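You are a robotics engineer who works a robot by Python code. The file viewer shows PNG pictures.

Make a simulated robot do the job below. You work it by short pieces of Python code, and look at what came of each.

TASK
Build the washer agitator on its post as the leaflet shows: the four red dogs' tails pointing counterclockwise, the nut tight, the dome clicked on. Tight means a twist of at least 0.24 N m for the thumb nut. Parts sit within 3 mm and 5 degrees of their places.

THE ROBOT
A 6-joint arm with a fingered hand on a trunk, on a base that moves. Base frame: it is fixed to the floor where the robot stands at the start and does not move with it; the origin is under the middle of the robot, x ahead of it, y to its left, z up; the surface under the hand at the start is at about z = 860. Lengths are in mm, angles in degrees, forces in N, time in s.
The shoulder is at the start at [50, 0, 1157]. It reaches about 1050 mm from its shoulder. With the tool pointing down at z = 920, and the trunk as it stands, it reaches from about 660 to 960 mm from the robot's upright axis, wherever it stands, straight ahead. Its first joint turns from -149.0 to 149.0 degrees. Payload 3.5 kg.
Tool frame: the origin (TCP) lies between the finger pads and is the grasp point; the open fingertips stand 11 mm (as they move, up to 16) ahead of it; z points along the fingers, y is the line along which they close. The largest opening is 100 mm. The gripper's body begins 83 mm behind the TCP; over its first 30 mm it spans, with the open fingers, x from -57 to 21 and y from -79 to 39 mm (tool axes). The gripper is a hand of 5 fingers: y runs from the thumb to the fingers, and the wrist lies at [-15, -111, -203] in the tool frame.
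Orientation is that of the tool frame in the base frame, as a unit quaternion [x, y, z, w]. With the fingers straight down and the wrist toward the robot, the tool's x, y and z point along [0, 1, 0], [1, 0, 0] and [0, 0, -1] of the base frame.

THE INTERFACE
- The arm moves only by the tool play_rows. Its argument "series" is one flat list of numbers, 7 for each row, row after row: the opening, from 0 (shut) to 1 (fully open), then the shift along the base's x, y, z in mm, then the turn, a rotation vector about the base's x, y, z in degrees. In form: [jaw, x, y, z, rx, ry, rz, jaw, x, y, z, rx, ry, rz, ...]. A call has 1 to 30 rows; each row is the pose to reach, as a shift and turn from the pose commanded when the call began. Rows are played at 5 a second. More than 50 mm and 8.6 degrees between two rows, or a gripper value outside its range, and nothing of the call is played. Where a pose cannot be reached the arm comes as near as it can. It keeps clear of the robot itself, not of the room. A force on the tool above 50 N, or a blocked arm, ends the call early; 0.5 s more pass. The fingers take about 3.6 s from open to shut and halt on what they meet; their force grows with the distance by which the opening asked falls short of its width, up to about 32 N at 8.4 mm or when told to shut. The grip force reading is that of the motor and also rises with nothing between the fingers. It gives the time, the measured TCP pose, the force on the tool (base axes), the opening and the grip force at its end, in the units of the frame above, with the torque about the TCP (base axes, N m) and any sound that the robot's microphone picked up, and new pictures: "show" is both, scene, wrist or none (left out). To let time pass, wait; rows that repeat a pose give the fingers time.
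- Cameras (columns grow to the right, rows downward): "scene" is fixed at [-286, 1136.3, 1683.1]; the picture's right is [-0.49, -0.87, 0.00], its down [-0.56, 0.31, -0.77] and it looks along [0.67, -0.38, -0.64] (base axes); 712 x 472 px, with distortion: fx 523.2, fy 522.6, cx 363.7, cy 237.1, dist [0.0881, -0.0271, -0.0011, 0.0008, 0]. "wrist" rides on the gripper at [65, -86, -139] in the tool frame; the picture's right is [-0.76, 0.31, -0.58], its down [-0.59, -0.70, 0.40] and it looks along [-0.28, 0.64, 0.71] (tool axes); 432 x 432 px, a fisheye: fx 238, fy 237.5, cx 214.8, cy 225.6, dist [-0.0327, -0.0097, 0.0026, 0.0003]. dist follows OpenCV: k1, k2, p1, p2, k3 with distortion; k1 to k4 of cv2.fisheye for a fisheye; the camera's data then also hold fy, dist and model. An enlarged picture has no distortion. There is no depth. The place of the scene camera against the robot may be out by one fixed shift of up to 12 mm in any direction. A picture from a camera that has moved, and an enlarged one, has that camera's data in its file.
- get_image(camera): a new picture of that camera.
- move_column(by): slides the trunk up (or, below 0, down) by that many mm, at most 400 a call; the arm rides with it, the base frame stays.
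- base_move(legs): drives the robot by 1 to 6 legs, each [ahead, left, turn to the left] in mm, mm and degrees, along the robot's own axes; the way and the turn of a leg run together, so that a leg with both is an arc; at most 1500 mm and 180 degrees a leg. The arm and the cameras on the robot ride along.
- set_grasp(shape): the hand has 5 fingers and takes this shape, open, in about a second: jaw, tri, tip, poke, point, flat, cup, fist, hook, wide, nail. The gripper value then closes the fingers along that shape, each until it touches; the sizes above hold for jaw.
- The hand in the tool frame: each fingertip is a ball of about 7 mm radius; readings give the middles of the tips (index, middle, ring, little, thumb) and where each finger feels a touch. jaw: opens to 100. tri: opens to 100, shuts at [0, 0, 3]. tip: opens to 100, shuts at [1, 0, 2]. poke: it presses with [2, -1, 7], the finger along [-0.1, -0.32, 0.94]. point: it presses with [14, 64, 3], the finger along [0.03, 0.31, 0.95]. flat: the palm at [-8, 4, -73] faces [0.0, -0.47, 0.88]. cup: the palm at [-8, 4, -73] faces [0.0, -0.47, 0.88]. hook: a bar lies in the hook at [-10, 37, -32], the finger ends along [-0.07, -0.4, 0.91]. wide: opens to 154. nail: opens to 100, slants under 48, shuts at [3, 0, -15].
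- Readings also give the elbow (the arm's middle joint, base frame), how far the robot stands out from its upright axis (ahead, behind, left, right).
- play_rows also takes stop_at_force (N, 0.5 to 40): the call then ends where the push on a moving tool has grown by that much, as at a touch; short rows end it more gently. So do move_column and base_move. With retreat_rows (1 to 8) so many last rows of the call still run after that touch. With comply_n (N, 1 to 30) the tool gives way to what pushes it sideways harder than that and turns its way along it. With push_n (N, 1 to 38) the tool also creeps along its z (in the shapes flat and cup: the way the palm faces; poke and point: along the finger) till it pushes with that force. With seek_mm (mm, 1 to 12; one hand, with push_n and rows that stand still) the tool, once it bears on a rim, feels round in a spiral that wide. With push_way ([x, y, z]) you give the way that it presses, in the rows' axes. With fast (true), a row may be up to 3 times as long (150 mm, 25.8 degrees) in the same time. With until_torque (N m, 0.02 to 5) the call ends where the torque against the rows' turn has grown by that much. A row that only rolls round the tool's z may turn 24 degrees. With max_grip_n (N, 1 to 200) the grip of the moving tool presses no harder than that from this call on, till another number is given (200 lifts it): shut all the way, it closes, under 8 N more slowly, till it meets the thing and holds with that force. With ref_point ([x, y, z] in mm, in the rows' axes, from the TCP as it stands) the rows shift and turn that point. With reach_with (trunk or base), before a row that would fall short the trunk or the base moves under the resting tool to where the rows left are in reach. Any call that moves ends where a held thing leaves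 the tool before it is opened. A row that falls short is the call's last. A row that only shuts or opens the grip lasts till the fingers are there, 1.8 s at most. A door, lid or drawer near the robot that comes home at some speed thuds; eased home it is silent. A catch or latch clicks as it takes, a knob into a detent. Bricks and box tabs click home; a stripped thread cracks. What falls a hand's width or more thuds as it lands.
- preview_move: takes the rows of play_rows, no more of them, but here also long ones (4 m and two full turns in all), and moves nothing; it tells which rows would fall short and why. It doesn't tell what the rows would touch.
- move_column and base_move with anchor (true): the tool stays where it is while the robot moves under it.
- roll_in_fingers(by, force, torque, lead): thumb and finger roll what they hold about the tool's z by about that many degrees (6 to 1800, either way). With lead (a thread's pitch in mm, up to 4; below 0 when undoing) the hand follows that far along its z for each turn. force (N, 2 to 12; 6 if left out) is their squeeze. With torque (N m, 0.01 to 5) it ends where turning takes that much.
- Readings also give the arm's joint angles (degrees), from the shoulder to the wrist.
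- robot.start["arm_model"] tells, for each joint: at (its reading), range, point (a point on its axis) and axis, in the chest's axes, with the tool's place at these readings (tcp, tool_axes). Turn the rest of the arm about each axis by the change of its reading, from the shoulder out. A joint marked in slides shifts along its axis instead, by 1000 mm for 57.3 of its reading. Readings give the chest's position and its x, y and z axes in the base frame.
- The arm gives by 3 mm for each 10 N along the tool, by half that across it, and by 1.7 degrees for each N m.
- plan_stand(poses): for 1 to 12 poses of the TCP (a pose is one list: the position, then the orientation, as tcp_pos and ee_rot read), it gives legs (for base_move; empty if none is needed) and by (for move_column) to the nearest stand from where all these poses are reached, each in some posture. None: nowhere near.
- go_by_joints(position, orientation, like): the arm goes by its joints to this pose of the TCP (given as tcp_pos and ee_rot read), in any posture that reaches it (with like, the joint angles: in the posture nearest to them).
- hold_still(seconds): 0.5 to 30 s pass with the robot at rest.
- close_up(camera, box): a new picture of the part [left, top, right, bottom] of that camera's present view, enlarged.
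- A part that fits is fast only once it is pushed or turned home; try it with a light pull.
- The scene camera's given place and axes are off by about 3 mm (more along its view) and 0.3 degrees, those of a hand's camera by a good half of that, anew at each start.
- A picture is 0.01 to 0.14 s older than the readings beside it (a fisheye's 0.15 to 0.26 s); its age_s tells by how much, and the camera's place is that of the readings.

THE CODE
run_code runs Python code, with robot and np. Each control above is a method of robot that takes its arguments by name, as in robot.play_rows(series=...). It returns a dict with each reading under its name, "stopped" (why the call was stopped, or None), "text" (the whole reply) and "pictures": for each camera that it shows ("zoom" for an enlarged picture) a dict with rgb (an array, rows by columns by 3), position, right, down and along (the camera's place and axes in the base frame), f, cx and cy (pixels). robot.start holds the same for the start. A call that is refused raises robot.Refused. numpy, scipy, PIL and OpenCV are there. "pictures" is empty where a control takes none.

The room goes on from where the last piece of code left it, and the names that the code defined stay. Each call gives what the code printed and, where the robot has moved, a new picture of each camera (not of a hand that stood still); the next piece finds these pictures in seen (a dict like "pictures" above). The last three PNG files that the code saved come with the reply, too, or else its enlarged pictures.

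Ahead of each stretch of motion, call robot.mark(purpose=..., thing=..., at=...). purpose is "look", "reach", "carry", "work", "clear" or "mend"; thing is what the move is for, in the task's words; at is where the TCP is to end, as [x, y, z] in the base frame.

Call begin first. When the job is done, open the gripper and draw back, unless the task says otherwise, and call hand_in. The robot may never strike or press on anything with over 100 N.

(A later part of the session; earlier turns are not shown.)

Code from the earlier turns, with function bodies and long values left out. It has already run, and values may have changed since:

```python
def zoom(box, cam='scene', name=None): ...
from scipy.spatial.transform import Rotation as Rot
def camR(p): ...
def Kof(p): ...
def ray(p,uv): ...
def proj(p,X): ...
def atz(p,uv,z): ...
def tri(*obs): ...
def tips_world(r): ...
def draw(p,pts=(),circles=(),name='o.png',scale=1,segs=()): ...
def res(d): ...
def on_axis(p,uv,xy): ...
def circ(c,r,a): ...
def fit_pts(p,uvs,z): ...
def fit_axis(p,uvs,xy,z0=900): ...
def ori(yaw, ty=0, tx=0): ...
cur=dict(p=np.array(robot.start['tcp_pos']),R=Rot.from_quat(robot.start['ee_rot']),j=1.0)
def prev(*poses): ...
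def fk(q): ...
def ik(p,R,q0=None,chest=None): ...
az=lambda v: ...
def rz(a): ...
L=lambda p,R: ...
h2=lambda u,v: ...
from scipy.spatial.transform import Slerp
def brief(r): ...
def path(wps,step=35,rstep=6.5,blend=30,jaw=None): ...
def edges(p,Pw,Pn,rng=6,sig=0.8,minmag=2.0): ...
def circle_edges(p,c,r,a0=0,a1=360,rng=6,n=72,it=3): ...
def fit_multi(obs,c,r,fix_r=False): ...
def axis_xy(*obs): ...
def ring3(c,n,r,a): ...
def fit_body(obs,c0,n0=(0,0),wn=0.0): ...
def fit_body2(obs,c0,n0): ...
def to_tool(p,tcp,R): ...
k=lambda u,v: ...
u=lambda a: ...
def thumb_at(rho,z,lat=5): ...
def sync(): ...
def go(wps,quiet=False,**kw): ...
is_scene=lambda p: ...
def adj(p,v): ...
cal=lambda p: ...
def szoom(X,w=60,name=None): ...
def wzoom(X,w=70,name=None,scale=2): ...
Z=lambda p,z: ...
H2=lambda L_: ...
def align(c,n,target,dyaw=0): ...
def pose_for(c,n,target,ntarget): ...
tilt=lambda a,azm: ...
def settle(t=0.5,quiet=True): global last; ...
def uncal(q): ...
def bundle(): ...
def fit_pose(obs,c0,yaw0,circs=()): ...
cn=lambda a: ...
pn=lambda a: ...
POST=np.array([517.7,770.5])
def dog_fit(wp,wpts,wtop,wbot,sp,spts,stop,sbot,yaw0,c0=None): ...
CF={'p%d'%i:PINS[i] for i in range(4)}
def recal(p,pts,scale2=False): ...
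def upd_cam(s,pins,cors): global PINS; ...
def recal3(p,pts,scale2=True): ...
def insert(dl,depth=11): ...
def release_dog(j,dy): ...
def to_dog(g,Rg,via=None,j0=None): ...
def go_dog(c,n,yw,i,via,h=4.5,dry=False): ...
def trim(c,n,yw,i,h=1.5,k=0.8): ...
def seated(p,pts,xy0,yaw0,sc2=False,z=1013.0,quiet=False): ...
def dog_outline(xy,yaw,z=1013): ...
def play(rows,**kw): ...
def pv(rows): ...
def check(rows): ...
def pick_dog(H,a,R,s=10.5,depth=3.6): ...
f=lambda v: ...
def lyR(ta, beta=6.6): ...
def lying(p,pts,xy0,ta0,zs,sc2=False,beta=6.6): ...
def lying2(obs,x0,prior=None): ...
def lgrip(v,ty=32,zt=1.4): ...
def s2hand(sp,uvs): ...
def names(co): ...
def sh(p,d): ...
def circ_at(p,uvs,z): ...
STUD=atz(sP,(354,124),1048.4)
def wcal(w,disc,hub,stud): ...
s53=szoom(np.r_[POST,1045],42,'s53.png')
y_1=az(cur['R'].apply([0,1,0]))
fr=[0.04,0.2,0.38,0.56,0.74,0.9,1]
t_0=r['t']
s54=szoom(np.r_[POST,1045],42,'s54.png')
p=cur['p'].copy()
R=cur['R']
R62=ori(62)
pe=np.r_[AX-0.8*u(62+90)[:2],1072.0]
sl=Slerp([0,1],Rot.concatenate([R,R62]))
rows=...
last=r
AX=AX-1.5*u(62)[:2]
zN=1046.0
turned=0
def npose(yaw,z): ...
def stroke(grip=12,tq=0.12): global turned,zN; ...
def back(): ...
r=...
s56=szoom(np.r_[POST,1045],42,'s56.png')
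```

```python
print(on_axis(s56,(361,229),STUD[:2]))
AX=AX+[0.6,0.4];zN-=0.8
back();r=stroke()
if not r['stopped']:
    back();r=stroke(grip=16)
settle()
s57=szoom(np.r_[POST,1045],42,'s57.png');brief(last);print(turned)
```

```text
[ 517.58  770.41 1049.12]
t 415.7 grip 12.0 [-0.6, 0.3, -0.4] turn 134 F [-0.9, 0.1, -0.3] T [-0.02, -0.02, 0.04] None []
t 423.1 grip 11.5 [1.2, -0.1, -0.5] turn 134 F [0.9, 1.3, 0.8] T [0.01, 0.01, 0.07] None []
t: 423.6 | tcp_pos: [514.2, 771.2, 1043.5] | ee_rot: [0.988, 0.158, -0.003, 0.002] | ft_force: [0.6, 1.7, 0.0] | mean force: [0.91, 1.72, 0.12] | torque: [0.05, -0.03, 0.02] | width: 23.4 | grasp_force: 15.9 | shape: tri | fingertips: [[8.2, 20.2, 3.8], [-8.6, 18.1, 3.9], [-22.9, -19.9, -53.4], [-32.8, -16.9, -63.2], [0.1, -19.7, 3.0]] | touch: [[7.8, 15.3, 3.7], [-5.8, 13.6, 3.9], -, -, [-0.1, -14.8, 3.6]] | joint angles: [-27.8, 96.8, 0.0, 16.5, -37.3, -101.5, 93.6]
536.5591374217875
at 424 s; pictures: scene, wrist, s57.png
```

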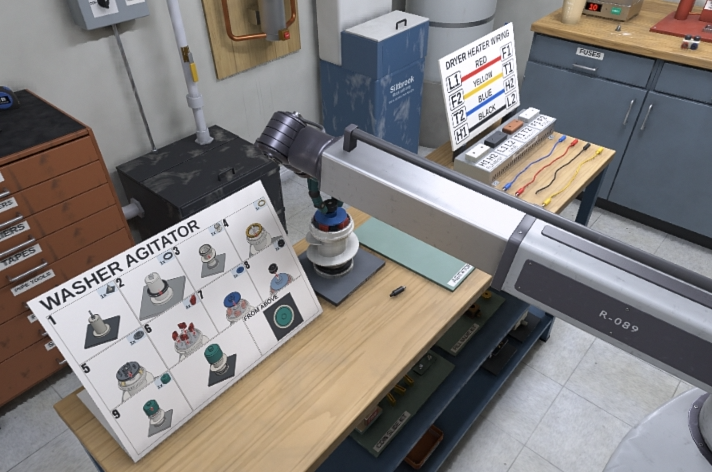

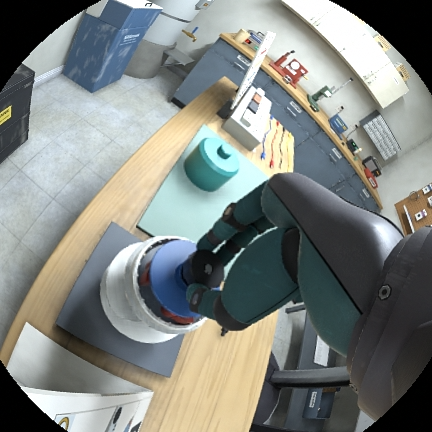

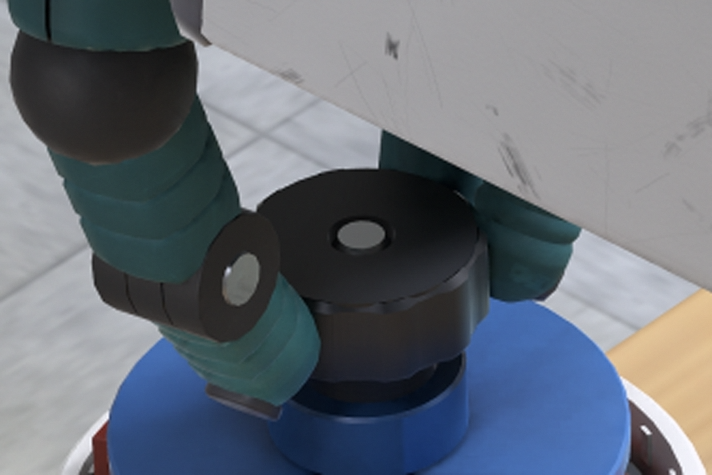

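```python
back()
r=play([(0,cur['p'].copy(),cur['R'])]*2,max_grip_n=24)
r=play([(0,*npose(62-a_,zN-0.1)) for a_ in np.arange(5,126,6)],until_torque=0.28)
settle(quiet=False);print(62-az(cur['R'].apply([0,1,0])))
s58=szoom(np.r_[POST,1040],42,'s58.png');w58=wzoom(np.r_[POST,1045],120,'w58.png')
```

```text
t: 428.8 | tcp_pos: [516.3, 769.8, 1045.3] | ee_rot: [0.242, 0.97, -0.003, 0.005] | ft_force: [1.4, 1.3, 0.9] | mean force: [0.42, 0.31, 0.06] | torque: [0.02, -0.04, 0.07] | width: 22.8 | grasp_force: 20.1 | shape: tri | fingertips: [[8.9, 17.2, 4.9], [-8.5, 16.2, 4.5], [-22.6, -19.0, -48.1], [-31.4, -17.8, -58.2], [-0.6, -20.7, 2.3]] | touch: [[7.7, 13.8, 4.5], [-7.2, 13.1, 3.7], -, -, [0.8, -16.2, 1.7]] | joint angles: [-12.4, 97.4, 0.0, 13.0, 28.1, -73.3, -52.0] | joints allow a turn about the tool's z of: [160.0, -20.0]
err [0.9  1.2  1.96] [-0.47 -0.47 -0.02]
t: 435.0 | tcp_pos: [512.6, 767.5, 1044.6] | ee_rot: [0.942, 0.335, -0.001, 0.005] | ft_force: [-3.1, -4.2, -0.8] | torque: [-0.03, 0.04, 0.34] | width: 20.0 | grasp_force: 24.2 | shape: tri | fingertips: [[9.4, 17.1, 3.7], [-4.9, 17.1, 4.8], [-22.8, -18.9, -55.5], [-31.7, -16.9, -63.2], [-0.6, -20.7, 2.3]] | touch: [[7.7, 13.5, 4.9], [-3.2, 12.7, 3.4], -, -, [0.2, -16.5, 2.0]] | joint angles: [-27.3, 97.1, 0.0, 14.1, -36.5, -88.9, 76.2] | joints allow a turn about the tool's z of: [40.0, -130.0] | stopped in row 20: the torque grew by the amount asked; the commanded pose is now the measured one
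err [-1.48 -0.97  1.36] [-0.58 -0.08  0.  ]
!! command reset to measured pose: ['stopped in row 20: the torque grew by the amount asked; the commanded pose is now the measured one']
t: 435.6 | tcp_pos: [511.4, 767.9, 1043.2] | ee_rot: [0.942, 0.335, -0.002, 0.004] | ft_force: [-7.6, -4.2, 0.1] | mean force: [-4.02, -3.72, -0.22] | torque: [0.0, 0.0, 0.34] | width: 20.8 | grasp_force: 24.1 | shape: tri | fingertips: [[8.2, 19.2, 4.3], [-13.7, 8.0, -0.2], [-22.8, -18.9, -55.5], [-31.7, -16.9, -63.2], [0.4, -20.8, 1.9]] | touch: [[7.6, 15.0, 4.3], [-10.3, 6.0, 0.4], -, -, [3.4, -15.1, 1.9]] | joint angles: [-27.3, 97.1, 0.0, 14.1, -36.5, -89.0, 76.2]
112.8452357724967
at 436 s; pictures: scene, wrist, s58.png, w58.png
```

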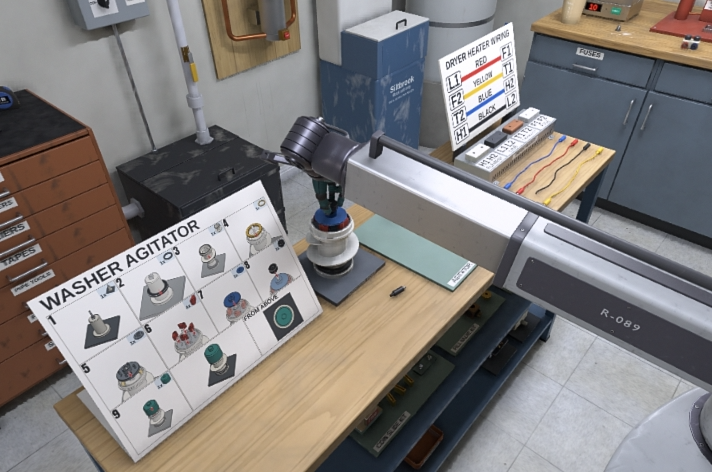

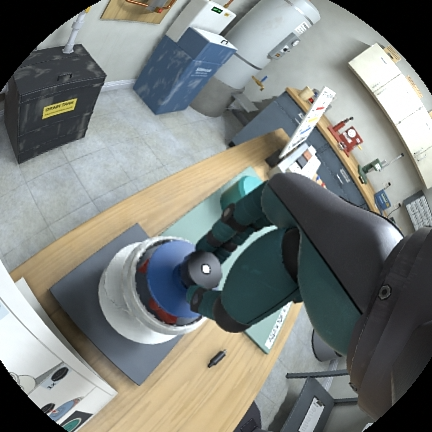

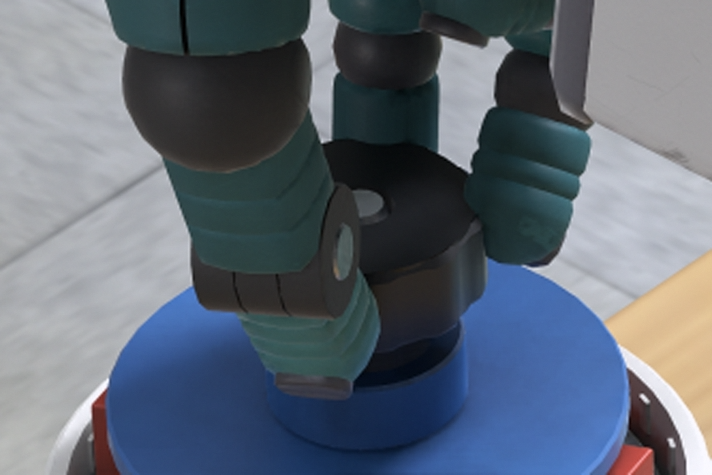

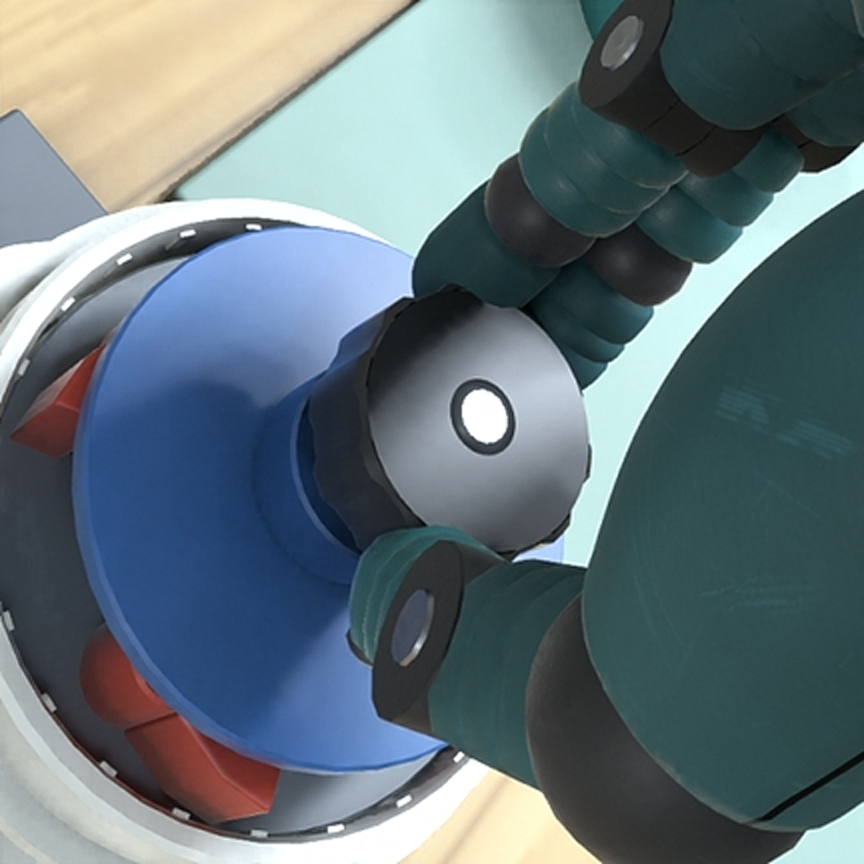

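```python
p=cur['p'].copy();R=cur['R'];DOME=np.array([619.7,486.4,951.4]);Rd=ori(20)
robot.mark(purpose='clear',thing='thumb nut',at=[float(p[0]),float(p[1]),1080.0])
p=p+[1.5,1.0,0]
r=play([(0.44,p,R)]*2,max_grip_n=200)
assert r['width']>36
robot.mark(purpose='reach',thing='dome',at=[float(DOME[0]),float(DOME[1]),951.0])
rows=path([(Z(p,1082),R),(np.array([535,700,1083.]),ori(-28)),(Z(DOME+[-8,22,0],1020),ori(15)),(Z(DOME,992),Rd),(Z(DOME,971),Rd)],step=30,rstep=7.5,blend=10,jaw=0.43);assert check(rows)
r=play(rows,quiet=True);settle(quiet=False)
s59=szoom(np.r_[POST,1012],62,'s59.png');w60=wzoom(DOME-[0,0,25],150,'w60.png');s60=szoom(DOME+[0,0,-28],95,'s60.png')
```

```text
t: 436.6 | tcp_pos: [515.8, 769.8, 1044.9] | ee_rot: [0.944, 0.331, -0.001, 0.004] | ft_force: [0.2, -0.4, -0.1] | torque: [-0.03, 0.01, 0.02] | width: 39.9 | grasp_force: 0.1 | shape: tri | fingertips: [[8.8, 26.7, 4.4], [-13.1, 21.7, 2.2], [-22.8, -18.6, -49.7], [-31.7, -17.0, -57.7], [0.9, -27.5, 2.3]] | joint angles: [-27.4, 97.1, 0.0, 14.3, -36.6, -89.2, 76.7] | joints allow a turn about the tool's z of: [40.0, -130.0]
err [1.7 1.3 0.3] [ 0.11  0.04 -0.51]
15 rows; bad [] min [-27.48  91.33   0.    11.36 -36.69 -89.85 -31.18] max [  6.32 100.71   0.    14.44  18.17 -58.55  75.63]
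t: 441.1 | tcp_pos: [621.5, 488.7, 970.8] | ee_rot: [0.576, 0.818, -0.003, -0.001] | ft_force: [0.0, 0.1, 0.4] | mean force: [-0.61, 0.24, -0.19] | torque: [-0.01, 0.03, -0.01] | width: 44.3 | grasp_force: 0.2 | shape: tri | fingertips: [[8.8, 27.9, 3.5], [-8.2, 28.9, 2.6], [-23.2, -16.8, -41.1], [-33.4, -15.4, -49.5], [0.8, -30.3, 3.9]] | joint angles: [6.1, 91.4, 0.0, 14.7, 17.6, -58.9, -30.4]
at 441 s; pictures: scene, wrist, s59.png, w60.png, s60.png
```

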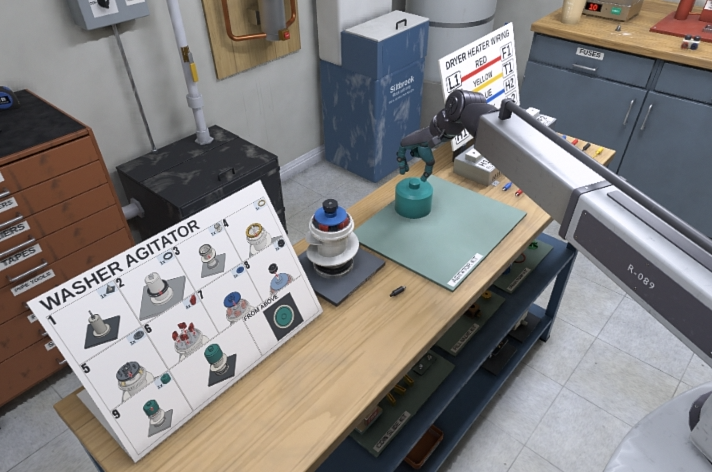

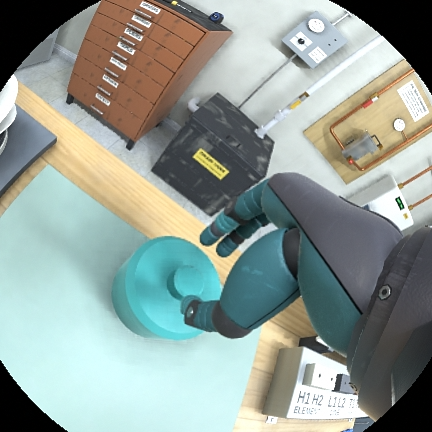

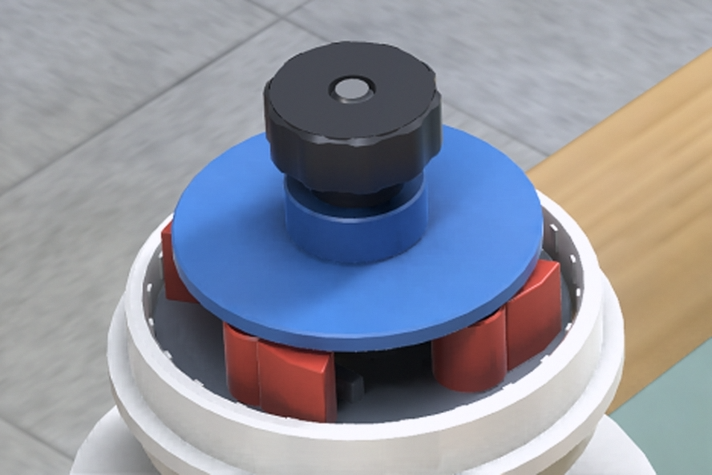

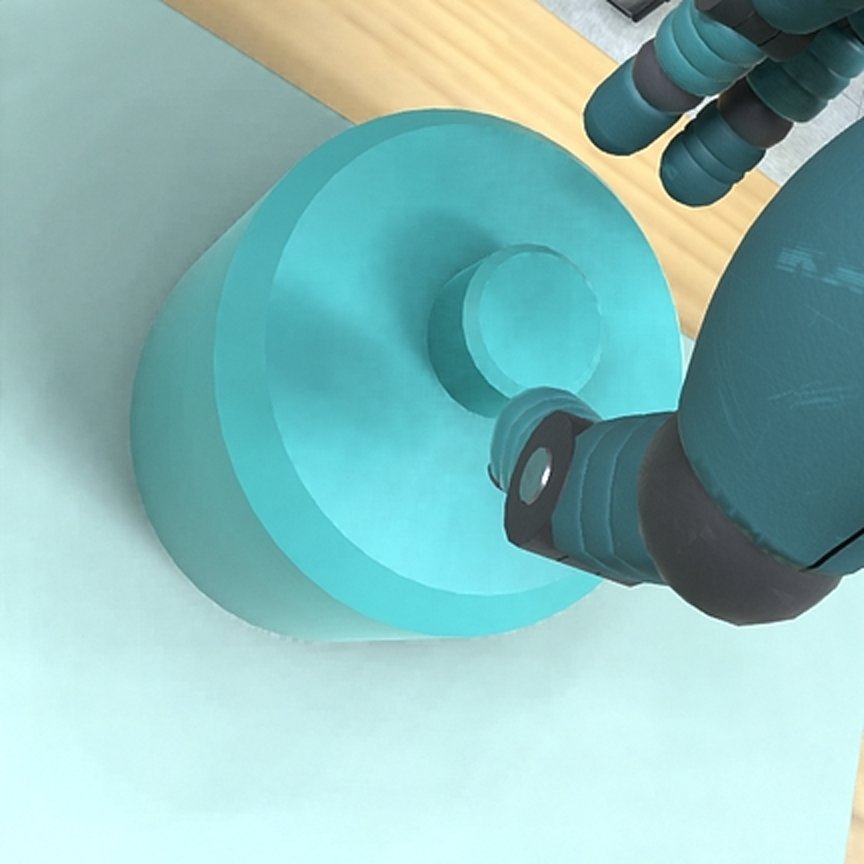

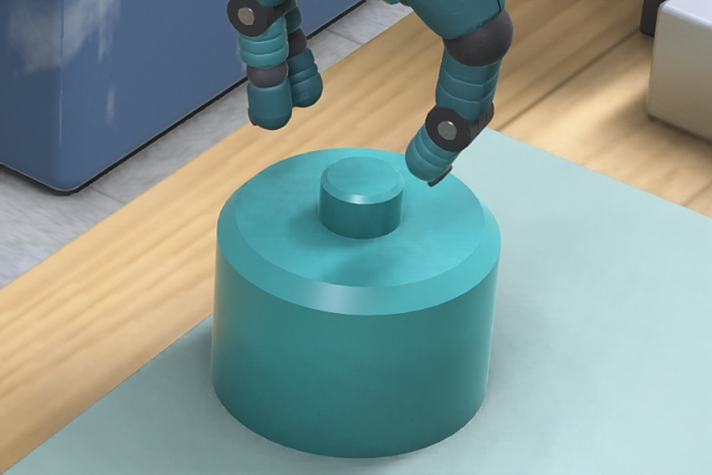

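```python
for k_,u_ in dict(t2=(559,263),t0=(162,231),t1=(320,375)).items(): print(k_,atz(s59,u_,1013)-CF[k_])
print('rim',fit_pts(s59,[(125,292),(140,350),(215,413),(360,441),(500,411),(580,345),(600,285),(585,238),(150,235)],1003.0))
print('bead',fit_axis(s59,[(107,355),(112,320),(624,345),(617,310),(125,410),(610,395)],STUD[:2],990))
b_=fit_pts(s60,[(211,378),(225,408),(275,443),(350,458),(425,445),(470,417),(486,388)],869.4);print('bottom',b_);DX=b_[0][:2]
print('shoulder',fit_axis(s60,[(217,232),(232,272),(290,305),(355,315),(430,305),(485,277),(502,238)],DX,930))
print('top',fit_axis(s60,[(235,212),(255,252),(310,282),(362,287),(430,277),(472,248),(484,218),(360,148)],DX,937))
print('knob foot',fit_axis(s60,[(320,215),(335,233),(360,239),(388,234),(402,218)],DX,937))
print('knob top',fit_axis(s60,[(326,177),(362,156),(399,177),(362,197)],DX,951))
wb=fit_pts(w60,H2([(130,430),(145,520),(190,585),(260,628),(140,350)]),869.4);print(wb)
wt=fit_pts(w60,H2([(265,330),(290,220),(370,143),(460,123),(285,450),(370,555),(480,594),(550,586)]),937.4);print(wt)
wk=fit_pts(w60,H2([(478,310),(495,262),(535,247),(580,272),(602,325),(500,365)]),951.4);print(wk)
ws=sh(w60,np.r_[DX-wt[0][:2],0]);Tw=tips_world(last)
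for i,(a_,b_) in zip((0,1,4),(((269,109),(621,117)),((304,87),(698,169)),((427,161),(533,441)))):
    X,e_=tri((s60,a_),(ws,h2(*b_)));print(e_,X-Tw[i],Rd.inv().apply(X-np.r_[DX,951.4]))
```

```text
t2 [0.02 0.53 0.  ]
t0 [-0.3 -0.4  0. ]
t1 [-1.35  0.07  0.  ]
rim (array([ 516.66,  770.72, 1003.  ]), np.float64(43.88), 0.21)
bead (array([989.97,  48.04]), 0.41)
bottom (array([619.86, 487.02, 869.4 ]), np.float64(47.93), 0.4)
shoulder (array([928.77,  48.51]), 0.78)
top (array([935.63,  42.1 ]), 0.56)
knob foot (array([935.83,  13.93]), 0.56)
knob top (array([951.7 ,  12.39]), 0.26)
(array([618.82, 486.92, 869.4 ]), np.float64(47.45), 0.26)
(array([619.76, 487.08, 937.4 ]), np.float64(42.51), 0.38)
(array([621.32, 486.82, 951.4 ]), np.float64(12.34), 0.21)
[0.12, 0.12] [ 5.68 -1.15  0.  ] [  6.63  34.98 -15.72]
[0.78, 0.78] [ 4.56 -2.52  0.05] [-11.27  34.38 -16.69]
[0.08, 0.08] [ 4.19 -1.6   0.77] [ -0.97 -24.81 -16.46]
at 441 s; pictures: none, as the robot has not moved
```

```python
g=Z(cur['p']-4.6*u(20)+0.9*u(110),949.2);d=cur['p']-g
r=play([(0.40,g+d*np.array([f_**2,f_**2,f_]),Rd) for f_ in (0.7,0.32,0.1,0.03,0)],stop_at_force=3.5)
g=cur['p'].copy()
r=play([(0,g,Rd)]*2,max_grip_n=14);settle(quiet=False)
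w61=wzoom(DOME-[0,0,25],150,'w61.png');s61=szoom(DOME+[0,0,-28],95,'s61.png')
```

```text
t: 442.6 | tcp_pos: [617.5, 485.2, 949.4] | ee_rot: [0.576, 0.818, -0.003, -0.001] | ft_force: [0.0, -0.6, -0.2] | torque: [-0.04, 0.02, 0.01] | width: 39.7 | grasp_force: 0.1 | shape: tri | fingertips: [[8.6, 26.8, 4.3], [-7.9, 26.9, 3.2], [-23.1, -17.5, -40.3], [-33.4, -15.4, -49.5], [-0.1, -28.1, 3.7]] | joint angles: [6.2, 89.7, 0.0, 14.4, 18.0, -57.3, -31.2] | joints allow a turn about the tool's z of: [110.0, -50.0]
err [ 2.43 -0.47  0.2 ] [-0.22  0.29 -0.3 ]
t: 444.7 | tcp_pos: [617.5, 485.2, 949.2] | ee_rot: [0.576, 0.818, -0.002, -0.002] | ft_force: [-1.0, 1.1, 0.1] | mean force: [-0.11, -0.03, 0.17] | torque: [0.0, -0.02, 0.01] | width: 21.0 | grasp_force: 9.3 | shape: tri | fingertips: [[8.4, 16.2, 3.9], [-8.4, 15.1, 3.0], [-23.2, -18.5, -50.0], [-31.3, -17.7, -59.3], [-0.4, -20.1, 2.9]] | touch: [[6.7, 11.2, 3.5], [-7.4, 9.7, 3.7], -, -, [0.3, -14.8, 3.0]] | joint angles: [6.2, 89.7, 0.0, 14.4, 18.0, -57.3, -31.2] | joints allow a turn about the tool's z of: [110.0, -50.0]
err [ 2.43 -0.47  0.  ] [-0.06  0.32 -0.3 ]
t: 445.2 | tcp_pos: [617.5, 485.2, 949.2] | ee_rot: [0.576, 0.818, -0.002, -0.002] | ft_force: [-0.6, -0.9, -0.3] | mean force: [0.22, -0.02, 0.09] | torque: [0.04, -0.02, 0.01] | width: 20.9 | grasp_force: 9.6 | shape: tri | fingertips: [[8.4, 16.2, 3.9], [-8.4, 15.1, 3.0], [-23.1, -20.2, -54.1], [-32.4, -16.7, -61.8], [-0.4, -20.1, 2.9]] | touch: [[7.1, 10.5, 4.6], [-7.3, 10.5, 2.6], -, -, [0.3, -14.9, 2.8]] | joint angles: [6.2, 89.7, 0.0, 14.4, 18.0, -57.3, -31.2]
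at 445 s; pictures: scene, wrist, w61.png, s61.png
```

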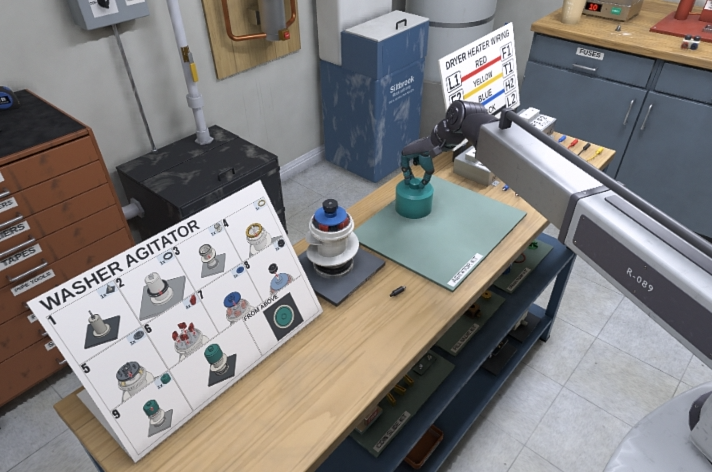

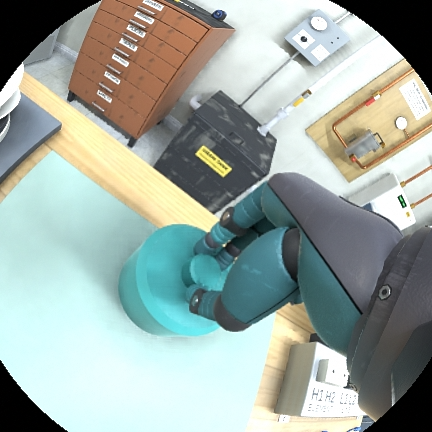

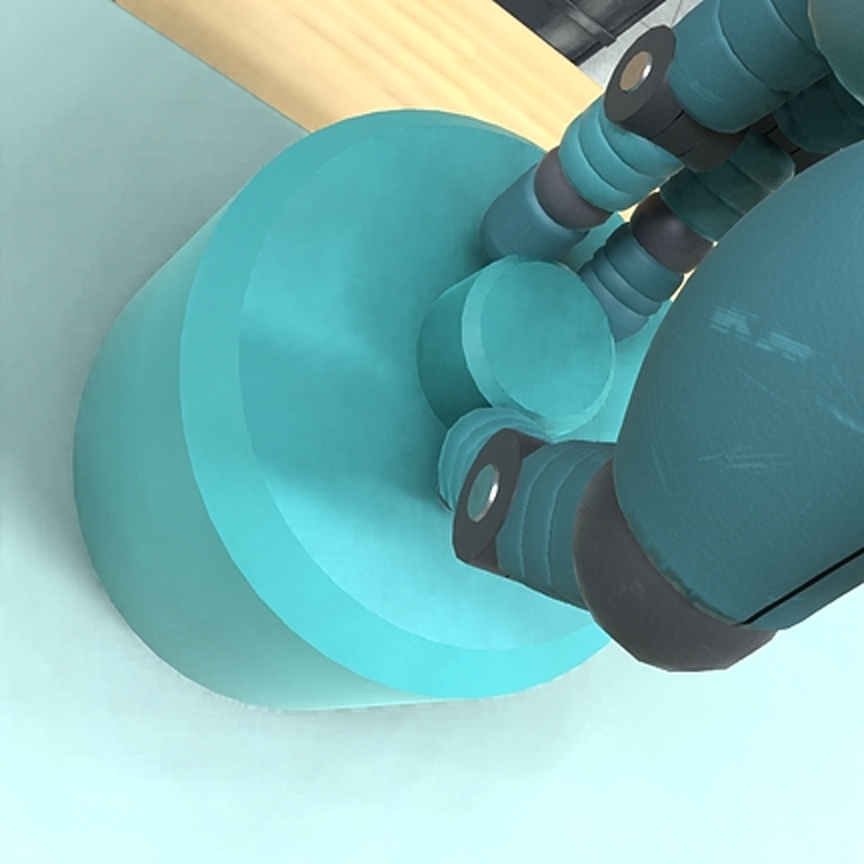

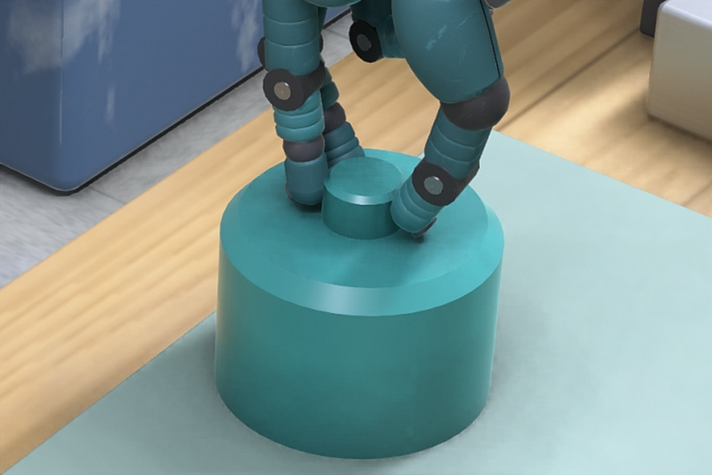

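```python
b_=fit_pts(s61,[(215,380),(228,409),(278,444),(353,459),(428,446),(473,418),(489,389)],869.4);print(b_)
AUG=np.array([516.7,770.7]);p0=cur['p'].copy();pp=np.r_[AUG-(b_[0][:2]-p0[:2]),1102.0];print(pp)
robot.mark(purpose='carry',thing='dome',at=[float(pp[0]),float(pp[1]),1075.0])
rows=[(0,Z(p0,951),Rd),(0,Z(p0,959),Rd)]
cur['p']=Z(p0,959)
rows+=path([(Z(p0+[-3,8,0],1020),Rd),(np.array([575,605,1138.]),Rd),(Z(pp+[8,-25,0],1148),Rd),(Z(pp,1143),Rd),(pp,Rd)],step=28,blend=14);cur['p']=p0
assert check(rows);print([a_.round() for j,a_,b_ in rows[-9:]])
r=play(rows,quiet=True);settle(quiet=False)
w62=wzoom(np.r_[POST,1045],190,'w62.png');s62=szoom(np.r_[POST,1040],105,'s62.png');s63=szoom(np.r_[POST,1000],62,'s63.png')
```

```text
(array([618.7 , 486.47, 869.4 ]), np.float64(47.79), 0.43)
[ 513.07  769.91 1102.  ]
19 rows; bad [] min [-18.22  89.98   0.    10.9    1.05 -69.69 -31.72] max [  6.34 106.64   0.    14.13  18.41 -57.26  -1.79]
[array([ 571.,  615., 1138.]), array([ 561.,  641., 1141.]), array([ 551.,  667., 1142.]), array([ 541.,  692., 1144.]), array([ 531.,  718., 1146.]), array([ 521.,  744., 1147.]), array([ 514.,  767., 1139.]), array([ 513.,  770., 1115.]), array([ 513.,  770., 1102.])]
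t: 450.6 | tcp_pos: [514.4, 770.0, 1102.1] | ee_rot: [0.576, 0.818, -0.003, -0.001] | ft_force: [-0.1, -0.9, -0.5] | mean force: [-0.11, 0.03, -1.02] | torque: [-0.04, -0.01, 0.0] | width: 19.0 | grasp_force: 13.9 | shape: tri | fingertips: [[9.5, 14.8, 4.0], [-8.6, 14.7, 3.2], [-22.6, -19.4, -54.7], [-31.7, -16.8, -62.9], [-0.4, -20.1, 2.9]] | touch: [[7.2, 11.1, 4.0], [-5.7, 10.4, 3.5], -, -, [-0.3, -14.7, 3.2]] | joint angles: [-18.0, 102.7, 0.0, 11.1, 1.0, -66.1, -1.7]
at 451 s; pictures: scene, wrist, w62.png, s62.png, s63.png
```

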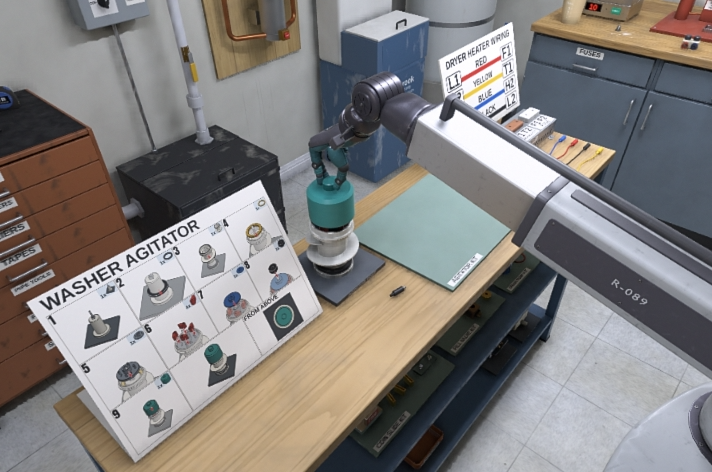

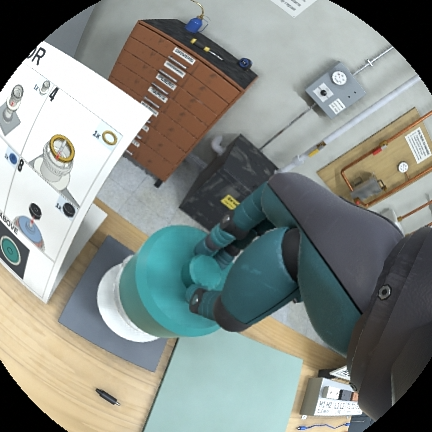

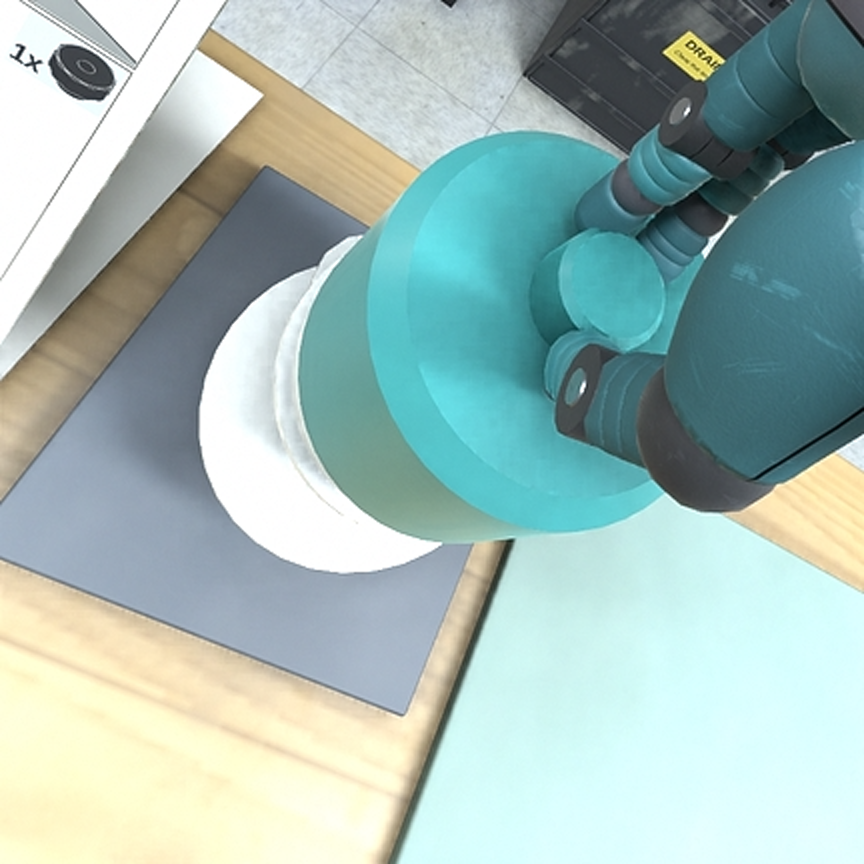

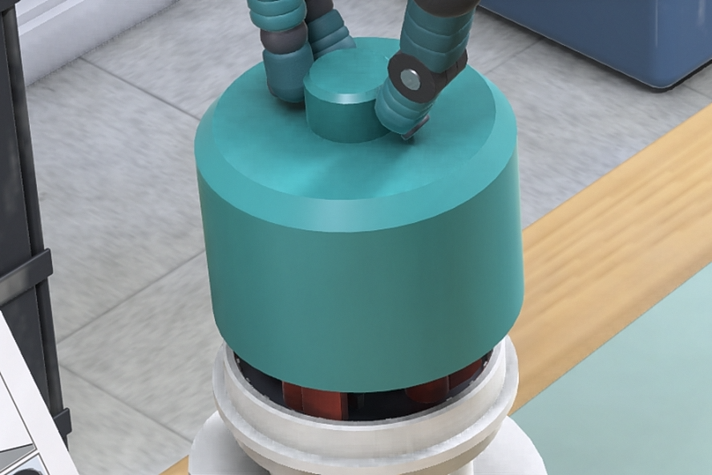

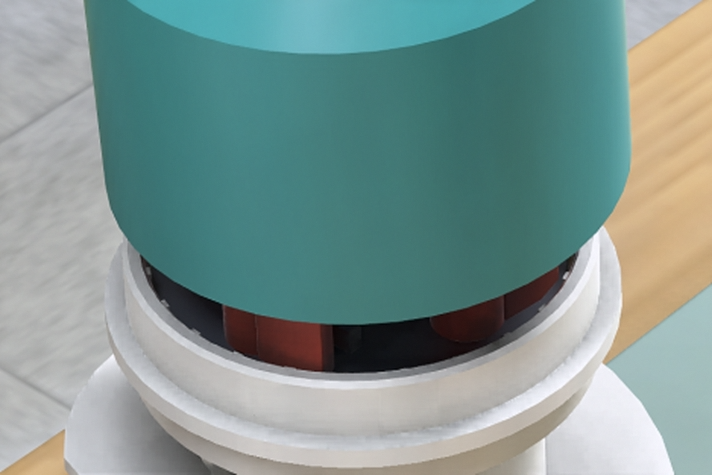

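```python
zb=869.4+cur['p'][2]-949.2
bot=[(106,193),(118,228),(150,266),(223,304),(300,321),(365,324),(440,317),(503,296),(570,255),(615,208),(631,160)]
print('dome bottom',fit_pts(s63,bot,zb))
print('dome shoulder',fit_pts(s62,[(194,148),(210,190),(270,222),(345,232),(430,219),(495,180),(518,130)],zb+59.4),'(on mat',fit_pts(s61,[(220,233),(235,273),(293,306),(358,316),(433,306),(488,278),(505,239)],928.8),')')
print('rim',fit_pts(s63,[(123,262),(135,305),(170,345),(250,378),(350,389),(450,377),(540,338),(585,293),(599,245)],1003))
print('collar',fit_pts(s63,[(105,300),(120,352),(170,403),(260,437),(360,447),(460,434),(560,388),(605,340),(621,285)],990.5))
ws=sh(w62,np.array([1.5,0.5,0]))
c,n,e_=fit_body2([(s63,bot,47.9,0),(s62,[(194,148),(210,190),(270,222),(345,232),(430,219),(495,180),(518,130)],48.2,59.6),(s62,[(213,118),(235,165),(290,194),(345,200),(420,189),(475,155),(496,108)],42.1,66.6),
 (ws,H2([(367,310),(385,220),(440,160),(525,131),(385,405),(440,483),(550,532),(620,521)]),48.2,59.6),(ws,H2([(298,385),(315,455),(360,511),(440,542)]),47.9,0)],np.r_[AUG,zb],[0,0]);print(c,np.degrees(n[:2]),e_)
print('wrist: dome bottom',fit_pts(w62,H2([(298,385),(315,455),(360,511),(440,542),(306,325)]),zb),'collar',[np.linalg.norm(atz(w62,uv,989)[:2]-fit_pts(w62,H2([(298,385),(315,455),(360,511),(440,542),(306,325)]),zb)[0][:2]).round(1) for uv in H2([(274,385),(280,340),(297,297),(281,437),(310,487),(355,522)])])
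```

```text
dome bottom (array([ 514.62,  769.8 , 1022.2 ]), np.float64(47.98), 0.37)
dome shoulder (array([ 514.59,  771.29, 1081.6 ]), np.float64(48.29), 0.49) (on mat (array([618.91, 486.64, 928.8 ]), np.float64(48.5), 0.78) )
rim (array([ 516.6 ,  770.69, 1003.  ]), np.float64(44.38), 0.46)
collar (array([519.19, 769.28, 990.5 ]), np.float64(48.24), 0.25)
[ 515.8   768.63 1021.  ] [0.21 1.29] 0.3
wrist: dome bottom (array([ 512.52,  768.18, 1022.2 ]), np.float64(46.58), 0.03) collar [np.float64(45.2), np.float64(46.6), np.float64(48.6), np.float64(44.5), np.float64(43.6), np.float64(43.6)]
at 451 s; pictures: none, as the robot has not moved
```

```python
c=np.array([515.2,769.2,1021.7]);n=np.array([0.002,0.0225,1]);n/=np.linalg.norm(n)
p,R=align(c,n,np.r_[516.6,770.7,1006.0],0);p0=cur['p'].copy();sl=Slerp([0,1],Rot.concatenate([cur['R'],R]));zoff=p[2]-1006
r=play([(0,p0+(p-p0)*[.5,.5,.25],sl(.5)),(0,p0+(p-p0)*[.9,.9,.62],sl(.9)),(0,p,R)]+[(0,p-[0,0,d_],R) for d_ in (2,4,6,8,10,12,14,16)],stop_at_force=3.5);settle(quiet=False)
print('dome bottom ~',cur['p'][2]-zoff)
s64=szoom(np.r_[POST,1030],105,'s64.png');s65=szoom(np.r_[POST,1000],62,'s65.png')
```

```text
t: 453.1 | tcp_pos: [516.7, 770.6, 1070.8] | ee_rot: [0.575, 0.818, 0.009, -0.007] | ft_force: [1.5, -0.7, 1.9] | torque: [0.03, 0.01, -0.01] | width: 19.0 | grasp_force: 13.9 | shape: tri | fingertips: [[9.5, 14.8, 4.0], [-8.6, 14.7, 3.2], [-22.6, -19.4, -54.7], [-31.7, -16.8, -62.9], [-0.4, -20.1, 2.9]] | touch: [[7.6, 11.7, 4.3], [-6.5, 9.9, 3.0], -, -, [-0.6, -14.2, 3.2]] | joint angles: [-17.7, 100.0, 0.0, 10.7, 2.4, -62.7, -1.9] | joints allow a turn about the tool's z of: [110.0, -60.0]
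err [2.39 1.   0.5 ] [ 0.02  0.18 -0.21]
t: 453.6 | tcp_pos: [516.5, 770.8, 1070.8] | ee_rot: [0.575, 0.818, 0.009, -0.007] | ft_force: [1.2, -0.7, 0.3] | mean force: [0.17, -1.0, 1.3] | torque: [0.01, 0.04, -0.01] | width: 19.0 | grasp_force: 13.7 | shape: tri | fingertips: [[9.5, 14.8, 4.0], [-8.6, 14.7, 3.2], [-22.6, -19.4, -54.7], [-31.7, -16.8, -62.9], [-0.4, -20.1, 2.9]] | touch: [[6.6, 11.0, 3.8], [-6.5, 9.7, 3.6], -, -, [0.3, -15.3, 2.2]] | joint angles: [-17.7, 100.1, 0.0, 10.7, 2.4, -62.8, -1.9]
dome bottom ~ 990.0
at 454 s; pictures: scene, wrist, s64.png, s65.png
```

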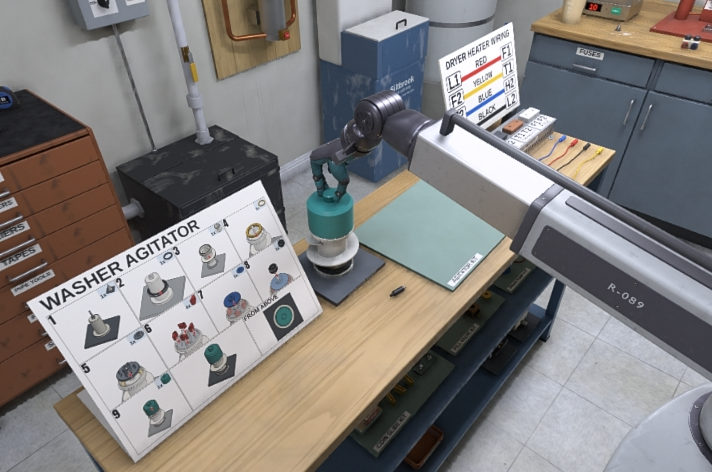

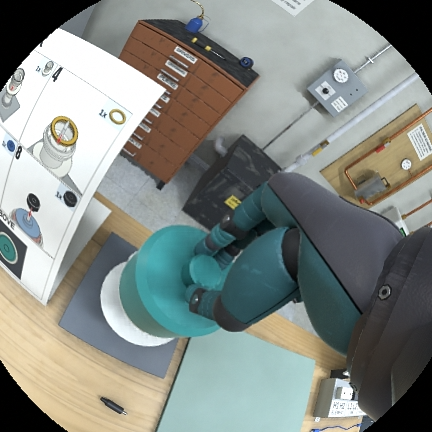

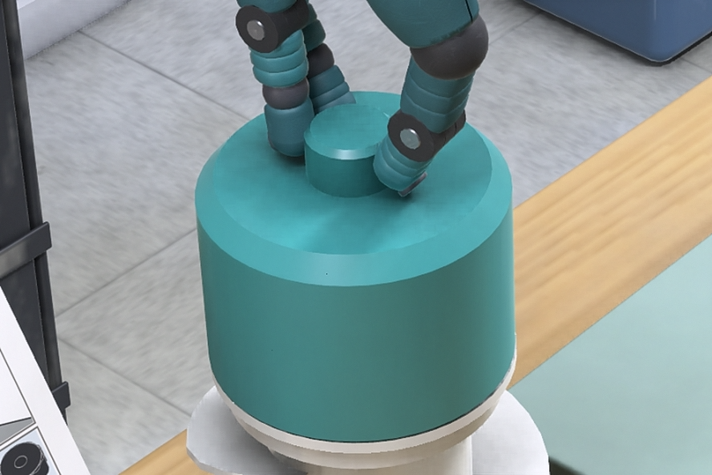

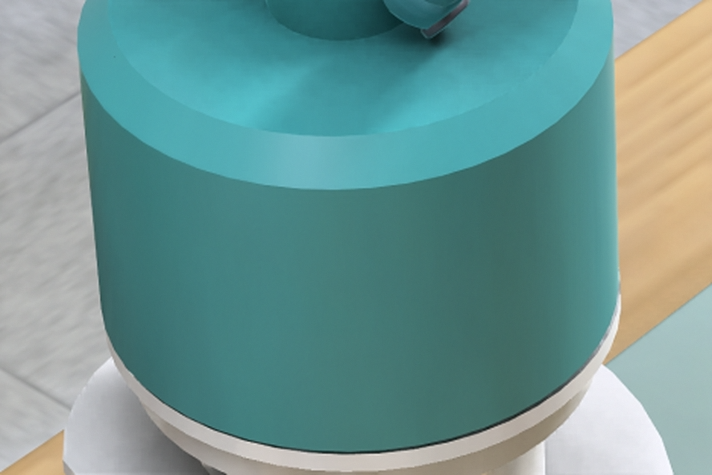

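```python
p=cur['p']+[0,-0.4,0];R=cur['R']
robot.mark(purpose='work',thing='dome',at=[float(p[0]),float(p[1]),float(p[2]-2)])
r=play([(0,p,R)]*6,push_n=18,max_grip_n=18);print(r['text'])
s66=szoom(np.r_[POST,1000],62,'s66.png')
```

```text
t: 455.1 | tcp_pos: [515.4, 770.2, 1068.1] | ee_rot: [0.575, 0.818, 0.011, -0.006] | ft_force: [0.6, -2.0, 17.5] | mean force: [0.48, -1.74, 14.12] | torque: [0.04, 0.03, -0.01] | width: 20.2 | grasp_force: 18.2 | shape: tri | fingertips: [[8.7, 15.9, 4.2], [-9.5, 14.9, 3.1], [-22.6, -19.4, -54.7], [-31.7, -16.8, -62.9], [0.3, -19.2, 2.1]] | touch: [[6.4, 11.9, 3.4], [-6.6, 11.5, 2.9], -, -, [-0.4, -15.9, 1.4]] | joint angles: [-17.6, 99.7, 0.0, 10.7, 2.5, -62.1, -2.1] | joints allow a turn about the tool's z of: [110.0, -60.0] | heard: snap
err [1.08 0.95 0.02] [ 0.14 -0.04 -0.21]
t: 455.1
tcp_pos: [515.4, 770.2, 1068.1]
ee_rot: [0.575, 0.818, 0.011, -0.006]
ft_force: [0.6, -2.0, 17.5]
mean force: [0.48, -1.74, 14.12]
torque: [0.04, 0.03, -0.01]
width: 20.2
grasp_force: 18.2
shape: tri
fingertips: [[8.7, 15.9, 4.2], [-9.5, 14.9, 3.1], [-22.6, -19.4, -54.7], [-31.7, -16.8, -62.9], [0.3, -19.2, 2.1]]
touch: [[6.4, 11.9, 3.4], [-6.6, 11.5, 2.9], -, -, [-0.4, -15.9, 1.4]]
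joint angles: [-17.6, 99.7, 0.0, 10.7, 2.5, -62.1, -2.1]
elbow: [322.5, 678.9, 1250.7]
joints allow a turn about the tool's z of: [110.0, -60.0]
trunk travel left (down, up): [-652.0, 58.0]
robot x, y, heading: [-258.1, 510.3, -0.0]
stands out: [829.0, 344.0, 312.0, 310.0]
chest position: [-259.3, 513.6, 1156.0]
chest axes: [[1.0, 0.0017, 0.0018], [-0.0017, 1.0, -0.0005], [-0.0018, 0.0005, 1.0]]
heard: snap
at 455 s; pictures: scene, wrist, s66.png
```

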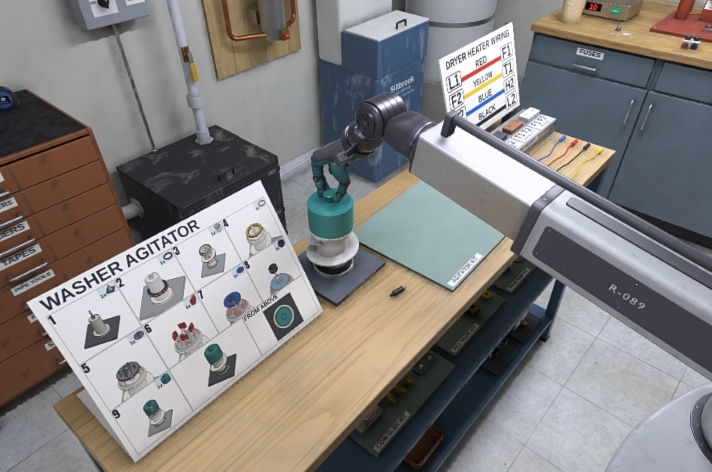

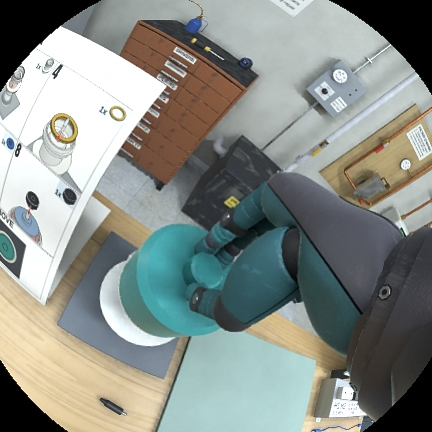

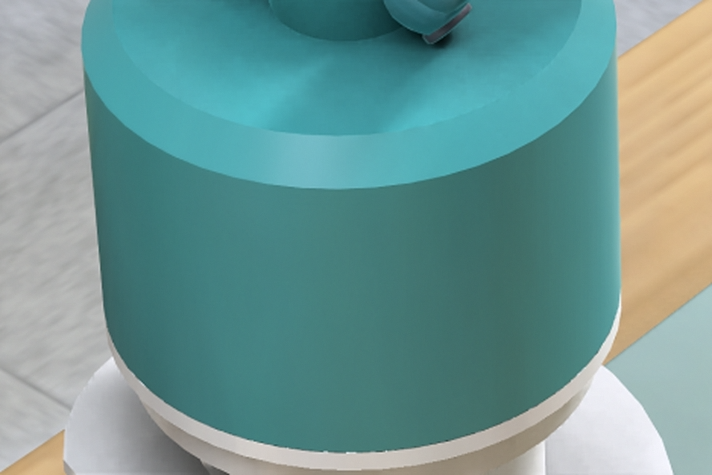

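```python
p=cur['p'].copy();R=cur['R']
r=play([(0,p,R)]*7,push_n=4.5,push_way=[0,0,1])
s67=szoom(np.r_[POST,1000],62,'s67.png')
```

```text
t: 456.9 | tcp_pos: [516.8, 771.1, 1072.5] | ee_rot: [0.576, 0.817, 0.008, -0.006] | ft_force: [-0.9, -0.3, -5.2] | mean force: [0.1, -0.61, -4.32] | torque: [0.03, -0.01, 0.01] | width: 19.0 | grasp_force: 18.4 | shape: tri | fingertips: [[10.2, 16.4, 3.9], [-9.5, 14.9, 3.1], [-22.6, -19.4, -54.7], [-31.7, -16.8, -62.9], [0.3, -19.2, 2.1]] | touch: [[7.1, 11.7, 3.8], [-7.3, 10.7, 2.8], -, -, [-0.1, -15.1, 2.2]] | joint angles: [-17.6, 100.1, 0.0, 10.7, 2.5, -62.8, -2.0] | joints allow a turn about the tool's z of: [110.0, -60.0]
err [2.48 1.85 0.  ] [-0.14  0.16 -0.37]
at 457 s; pictures: scene, wrist, s67.png
```

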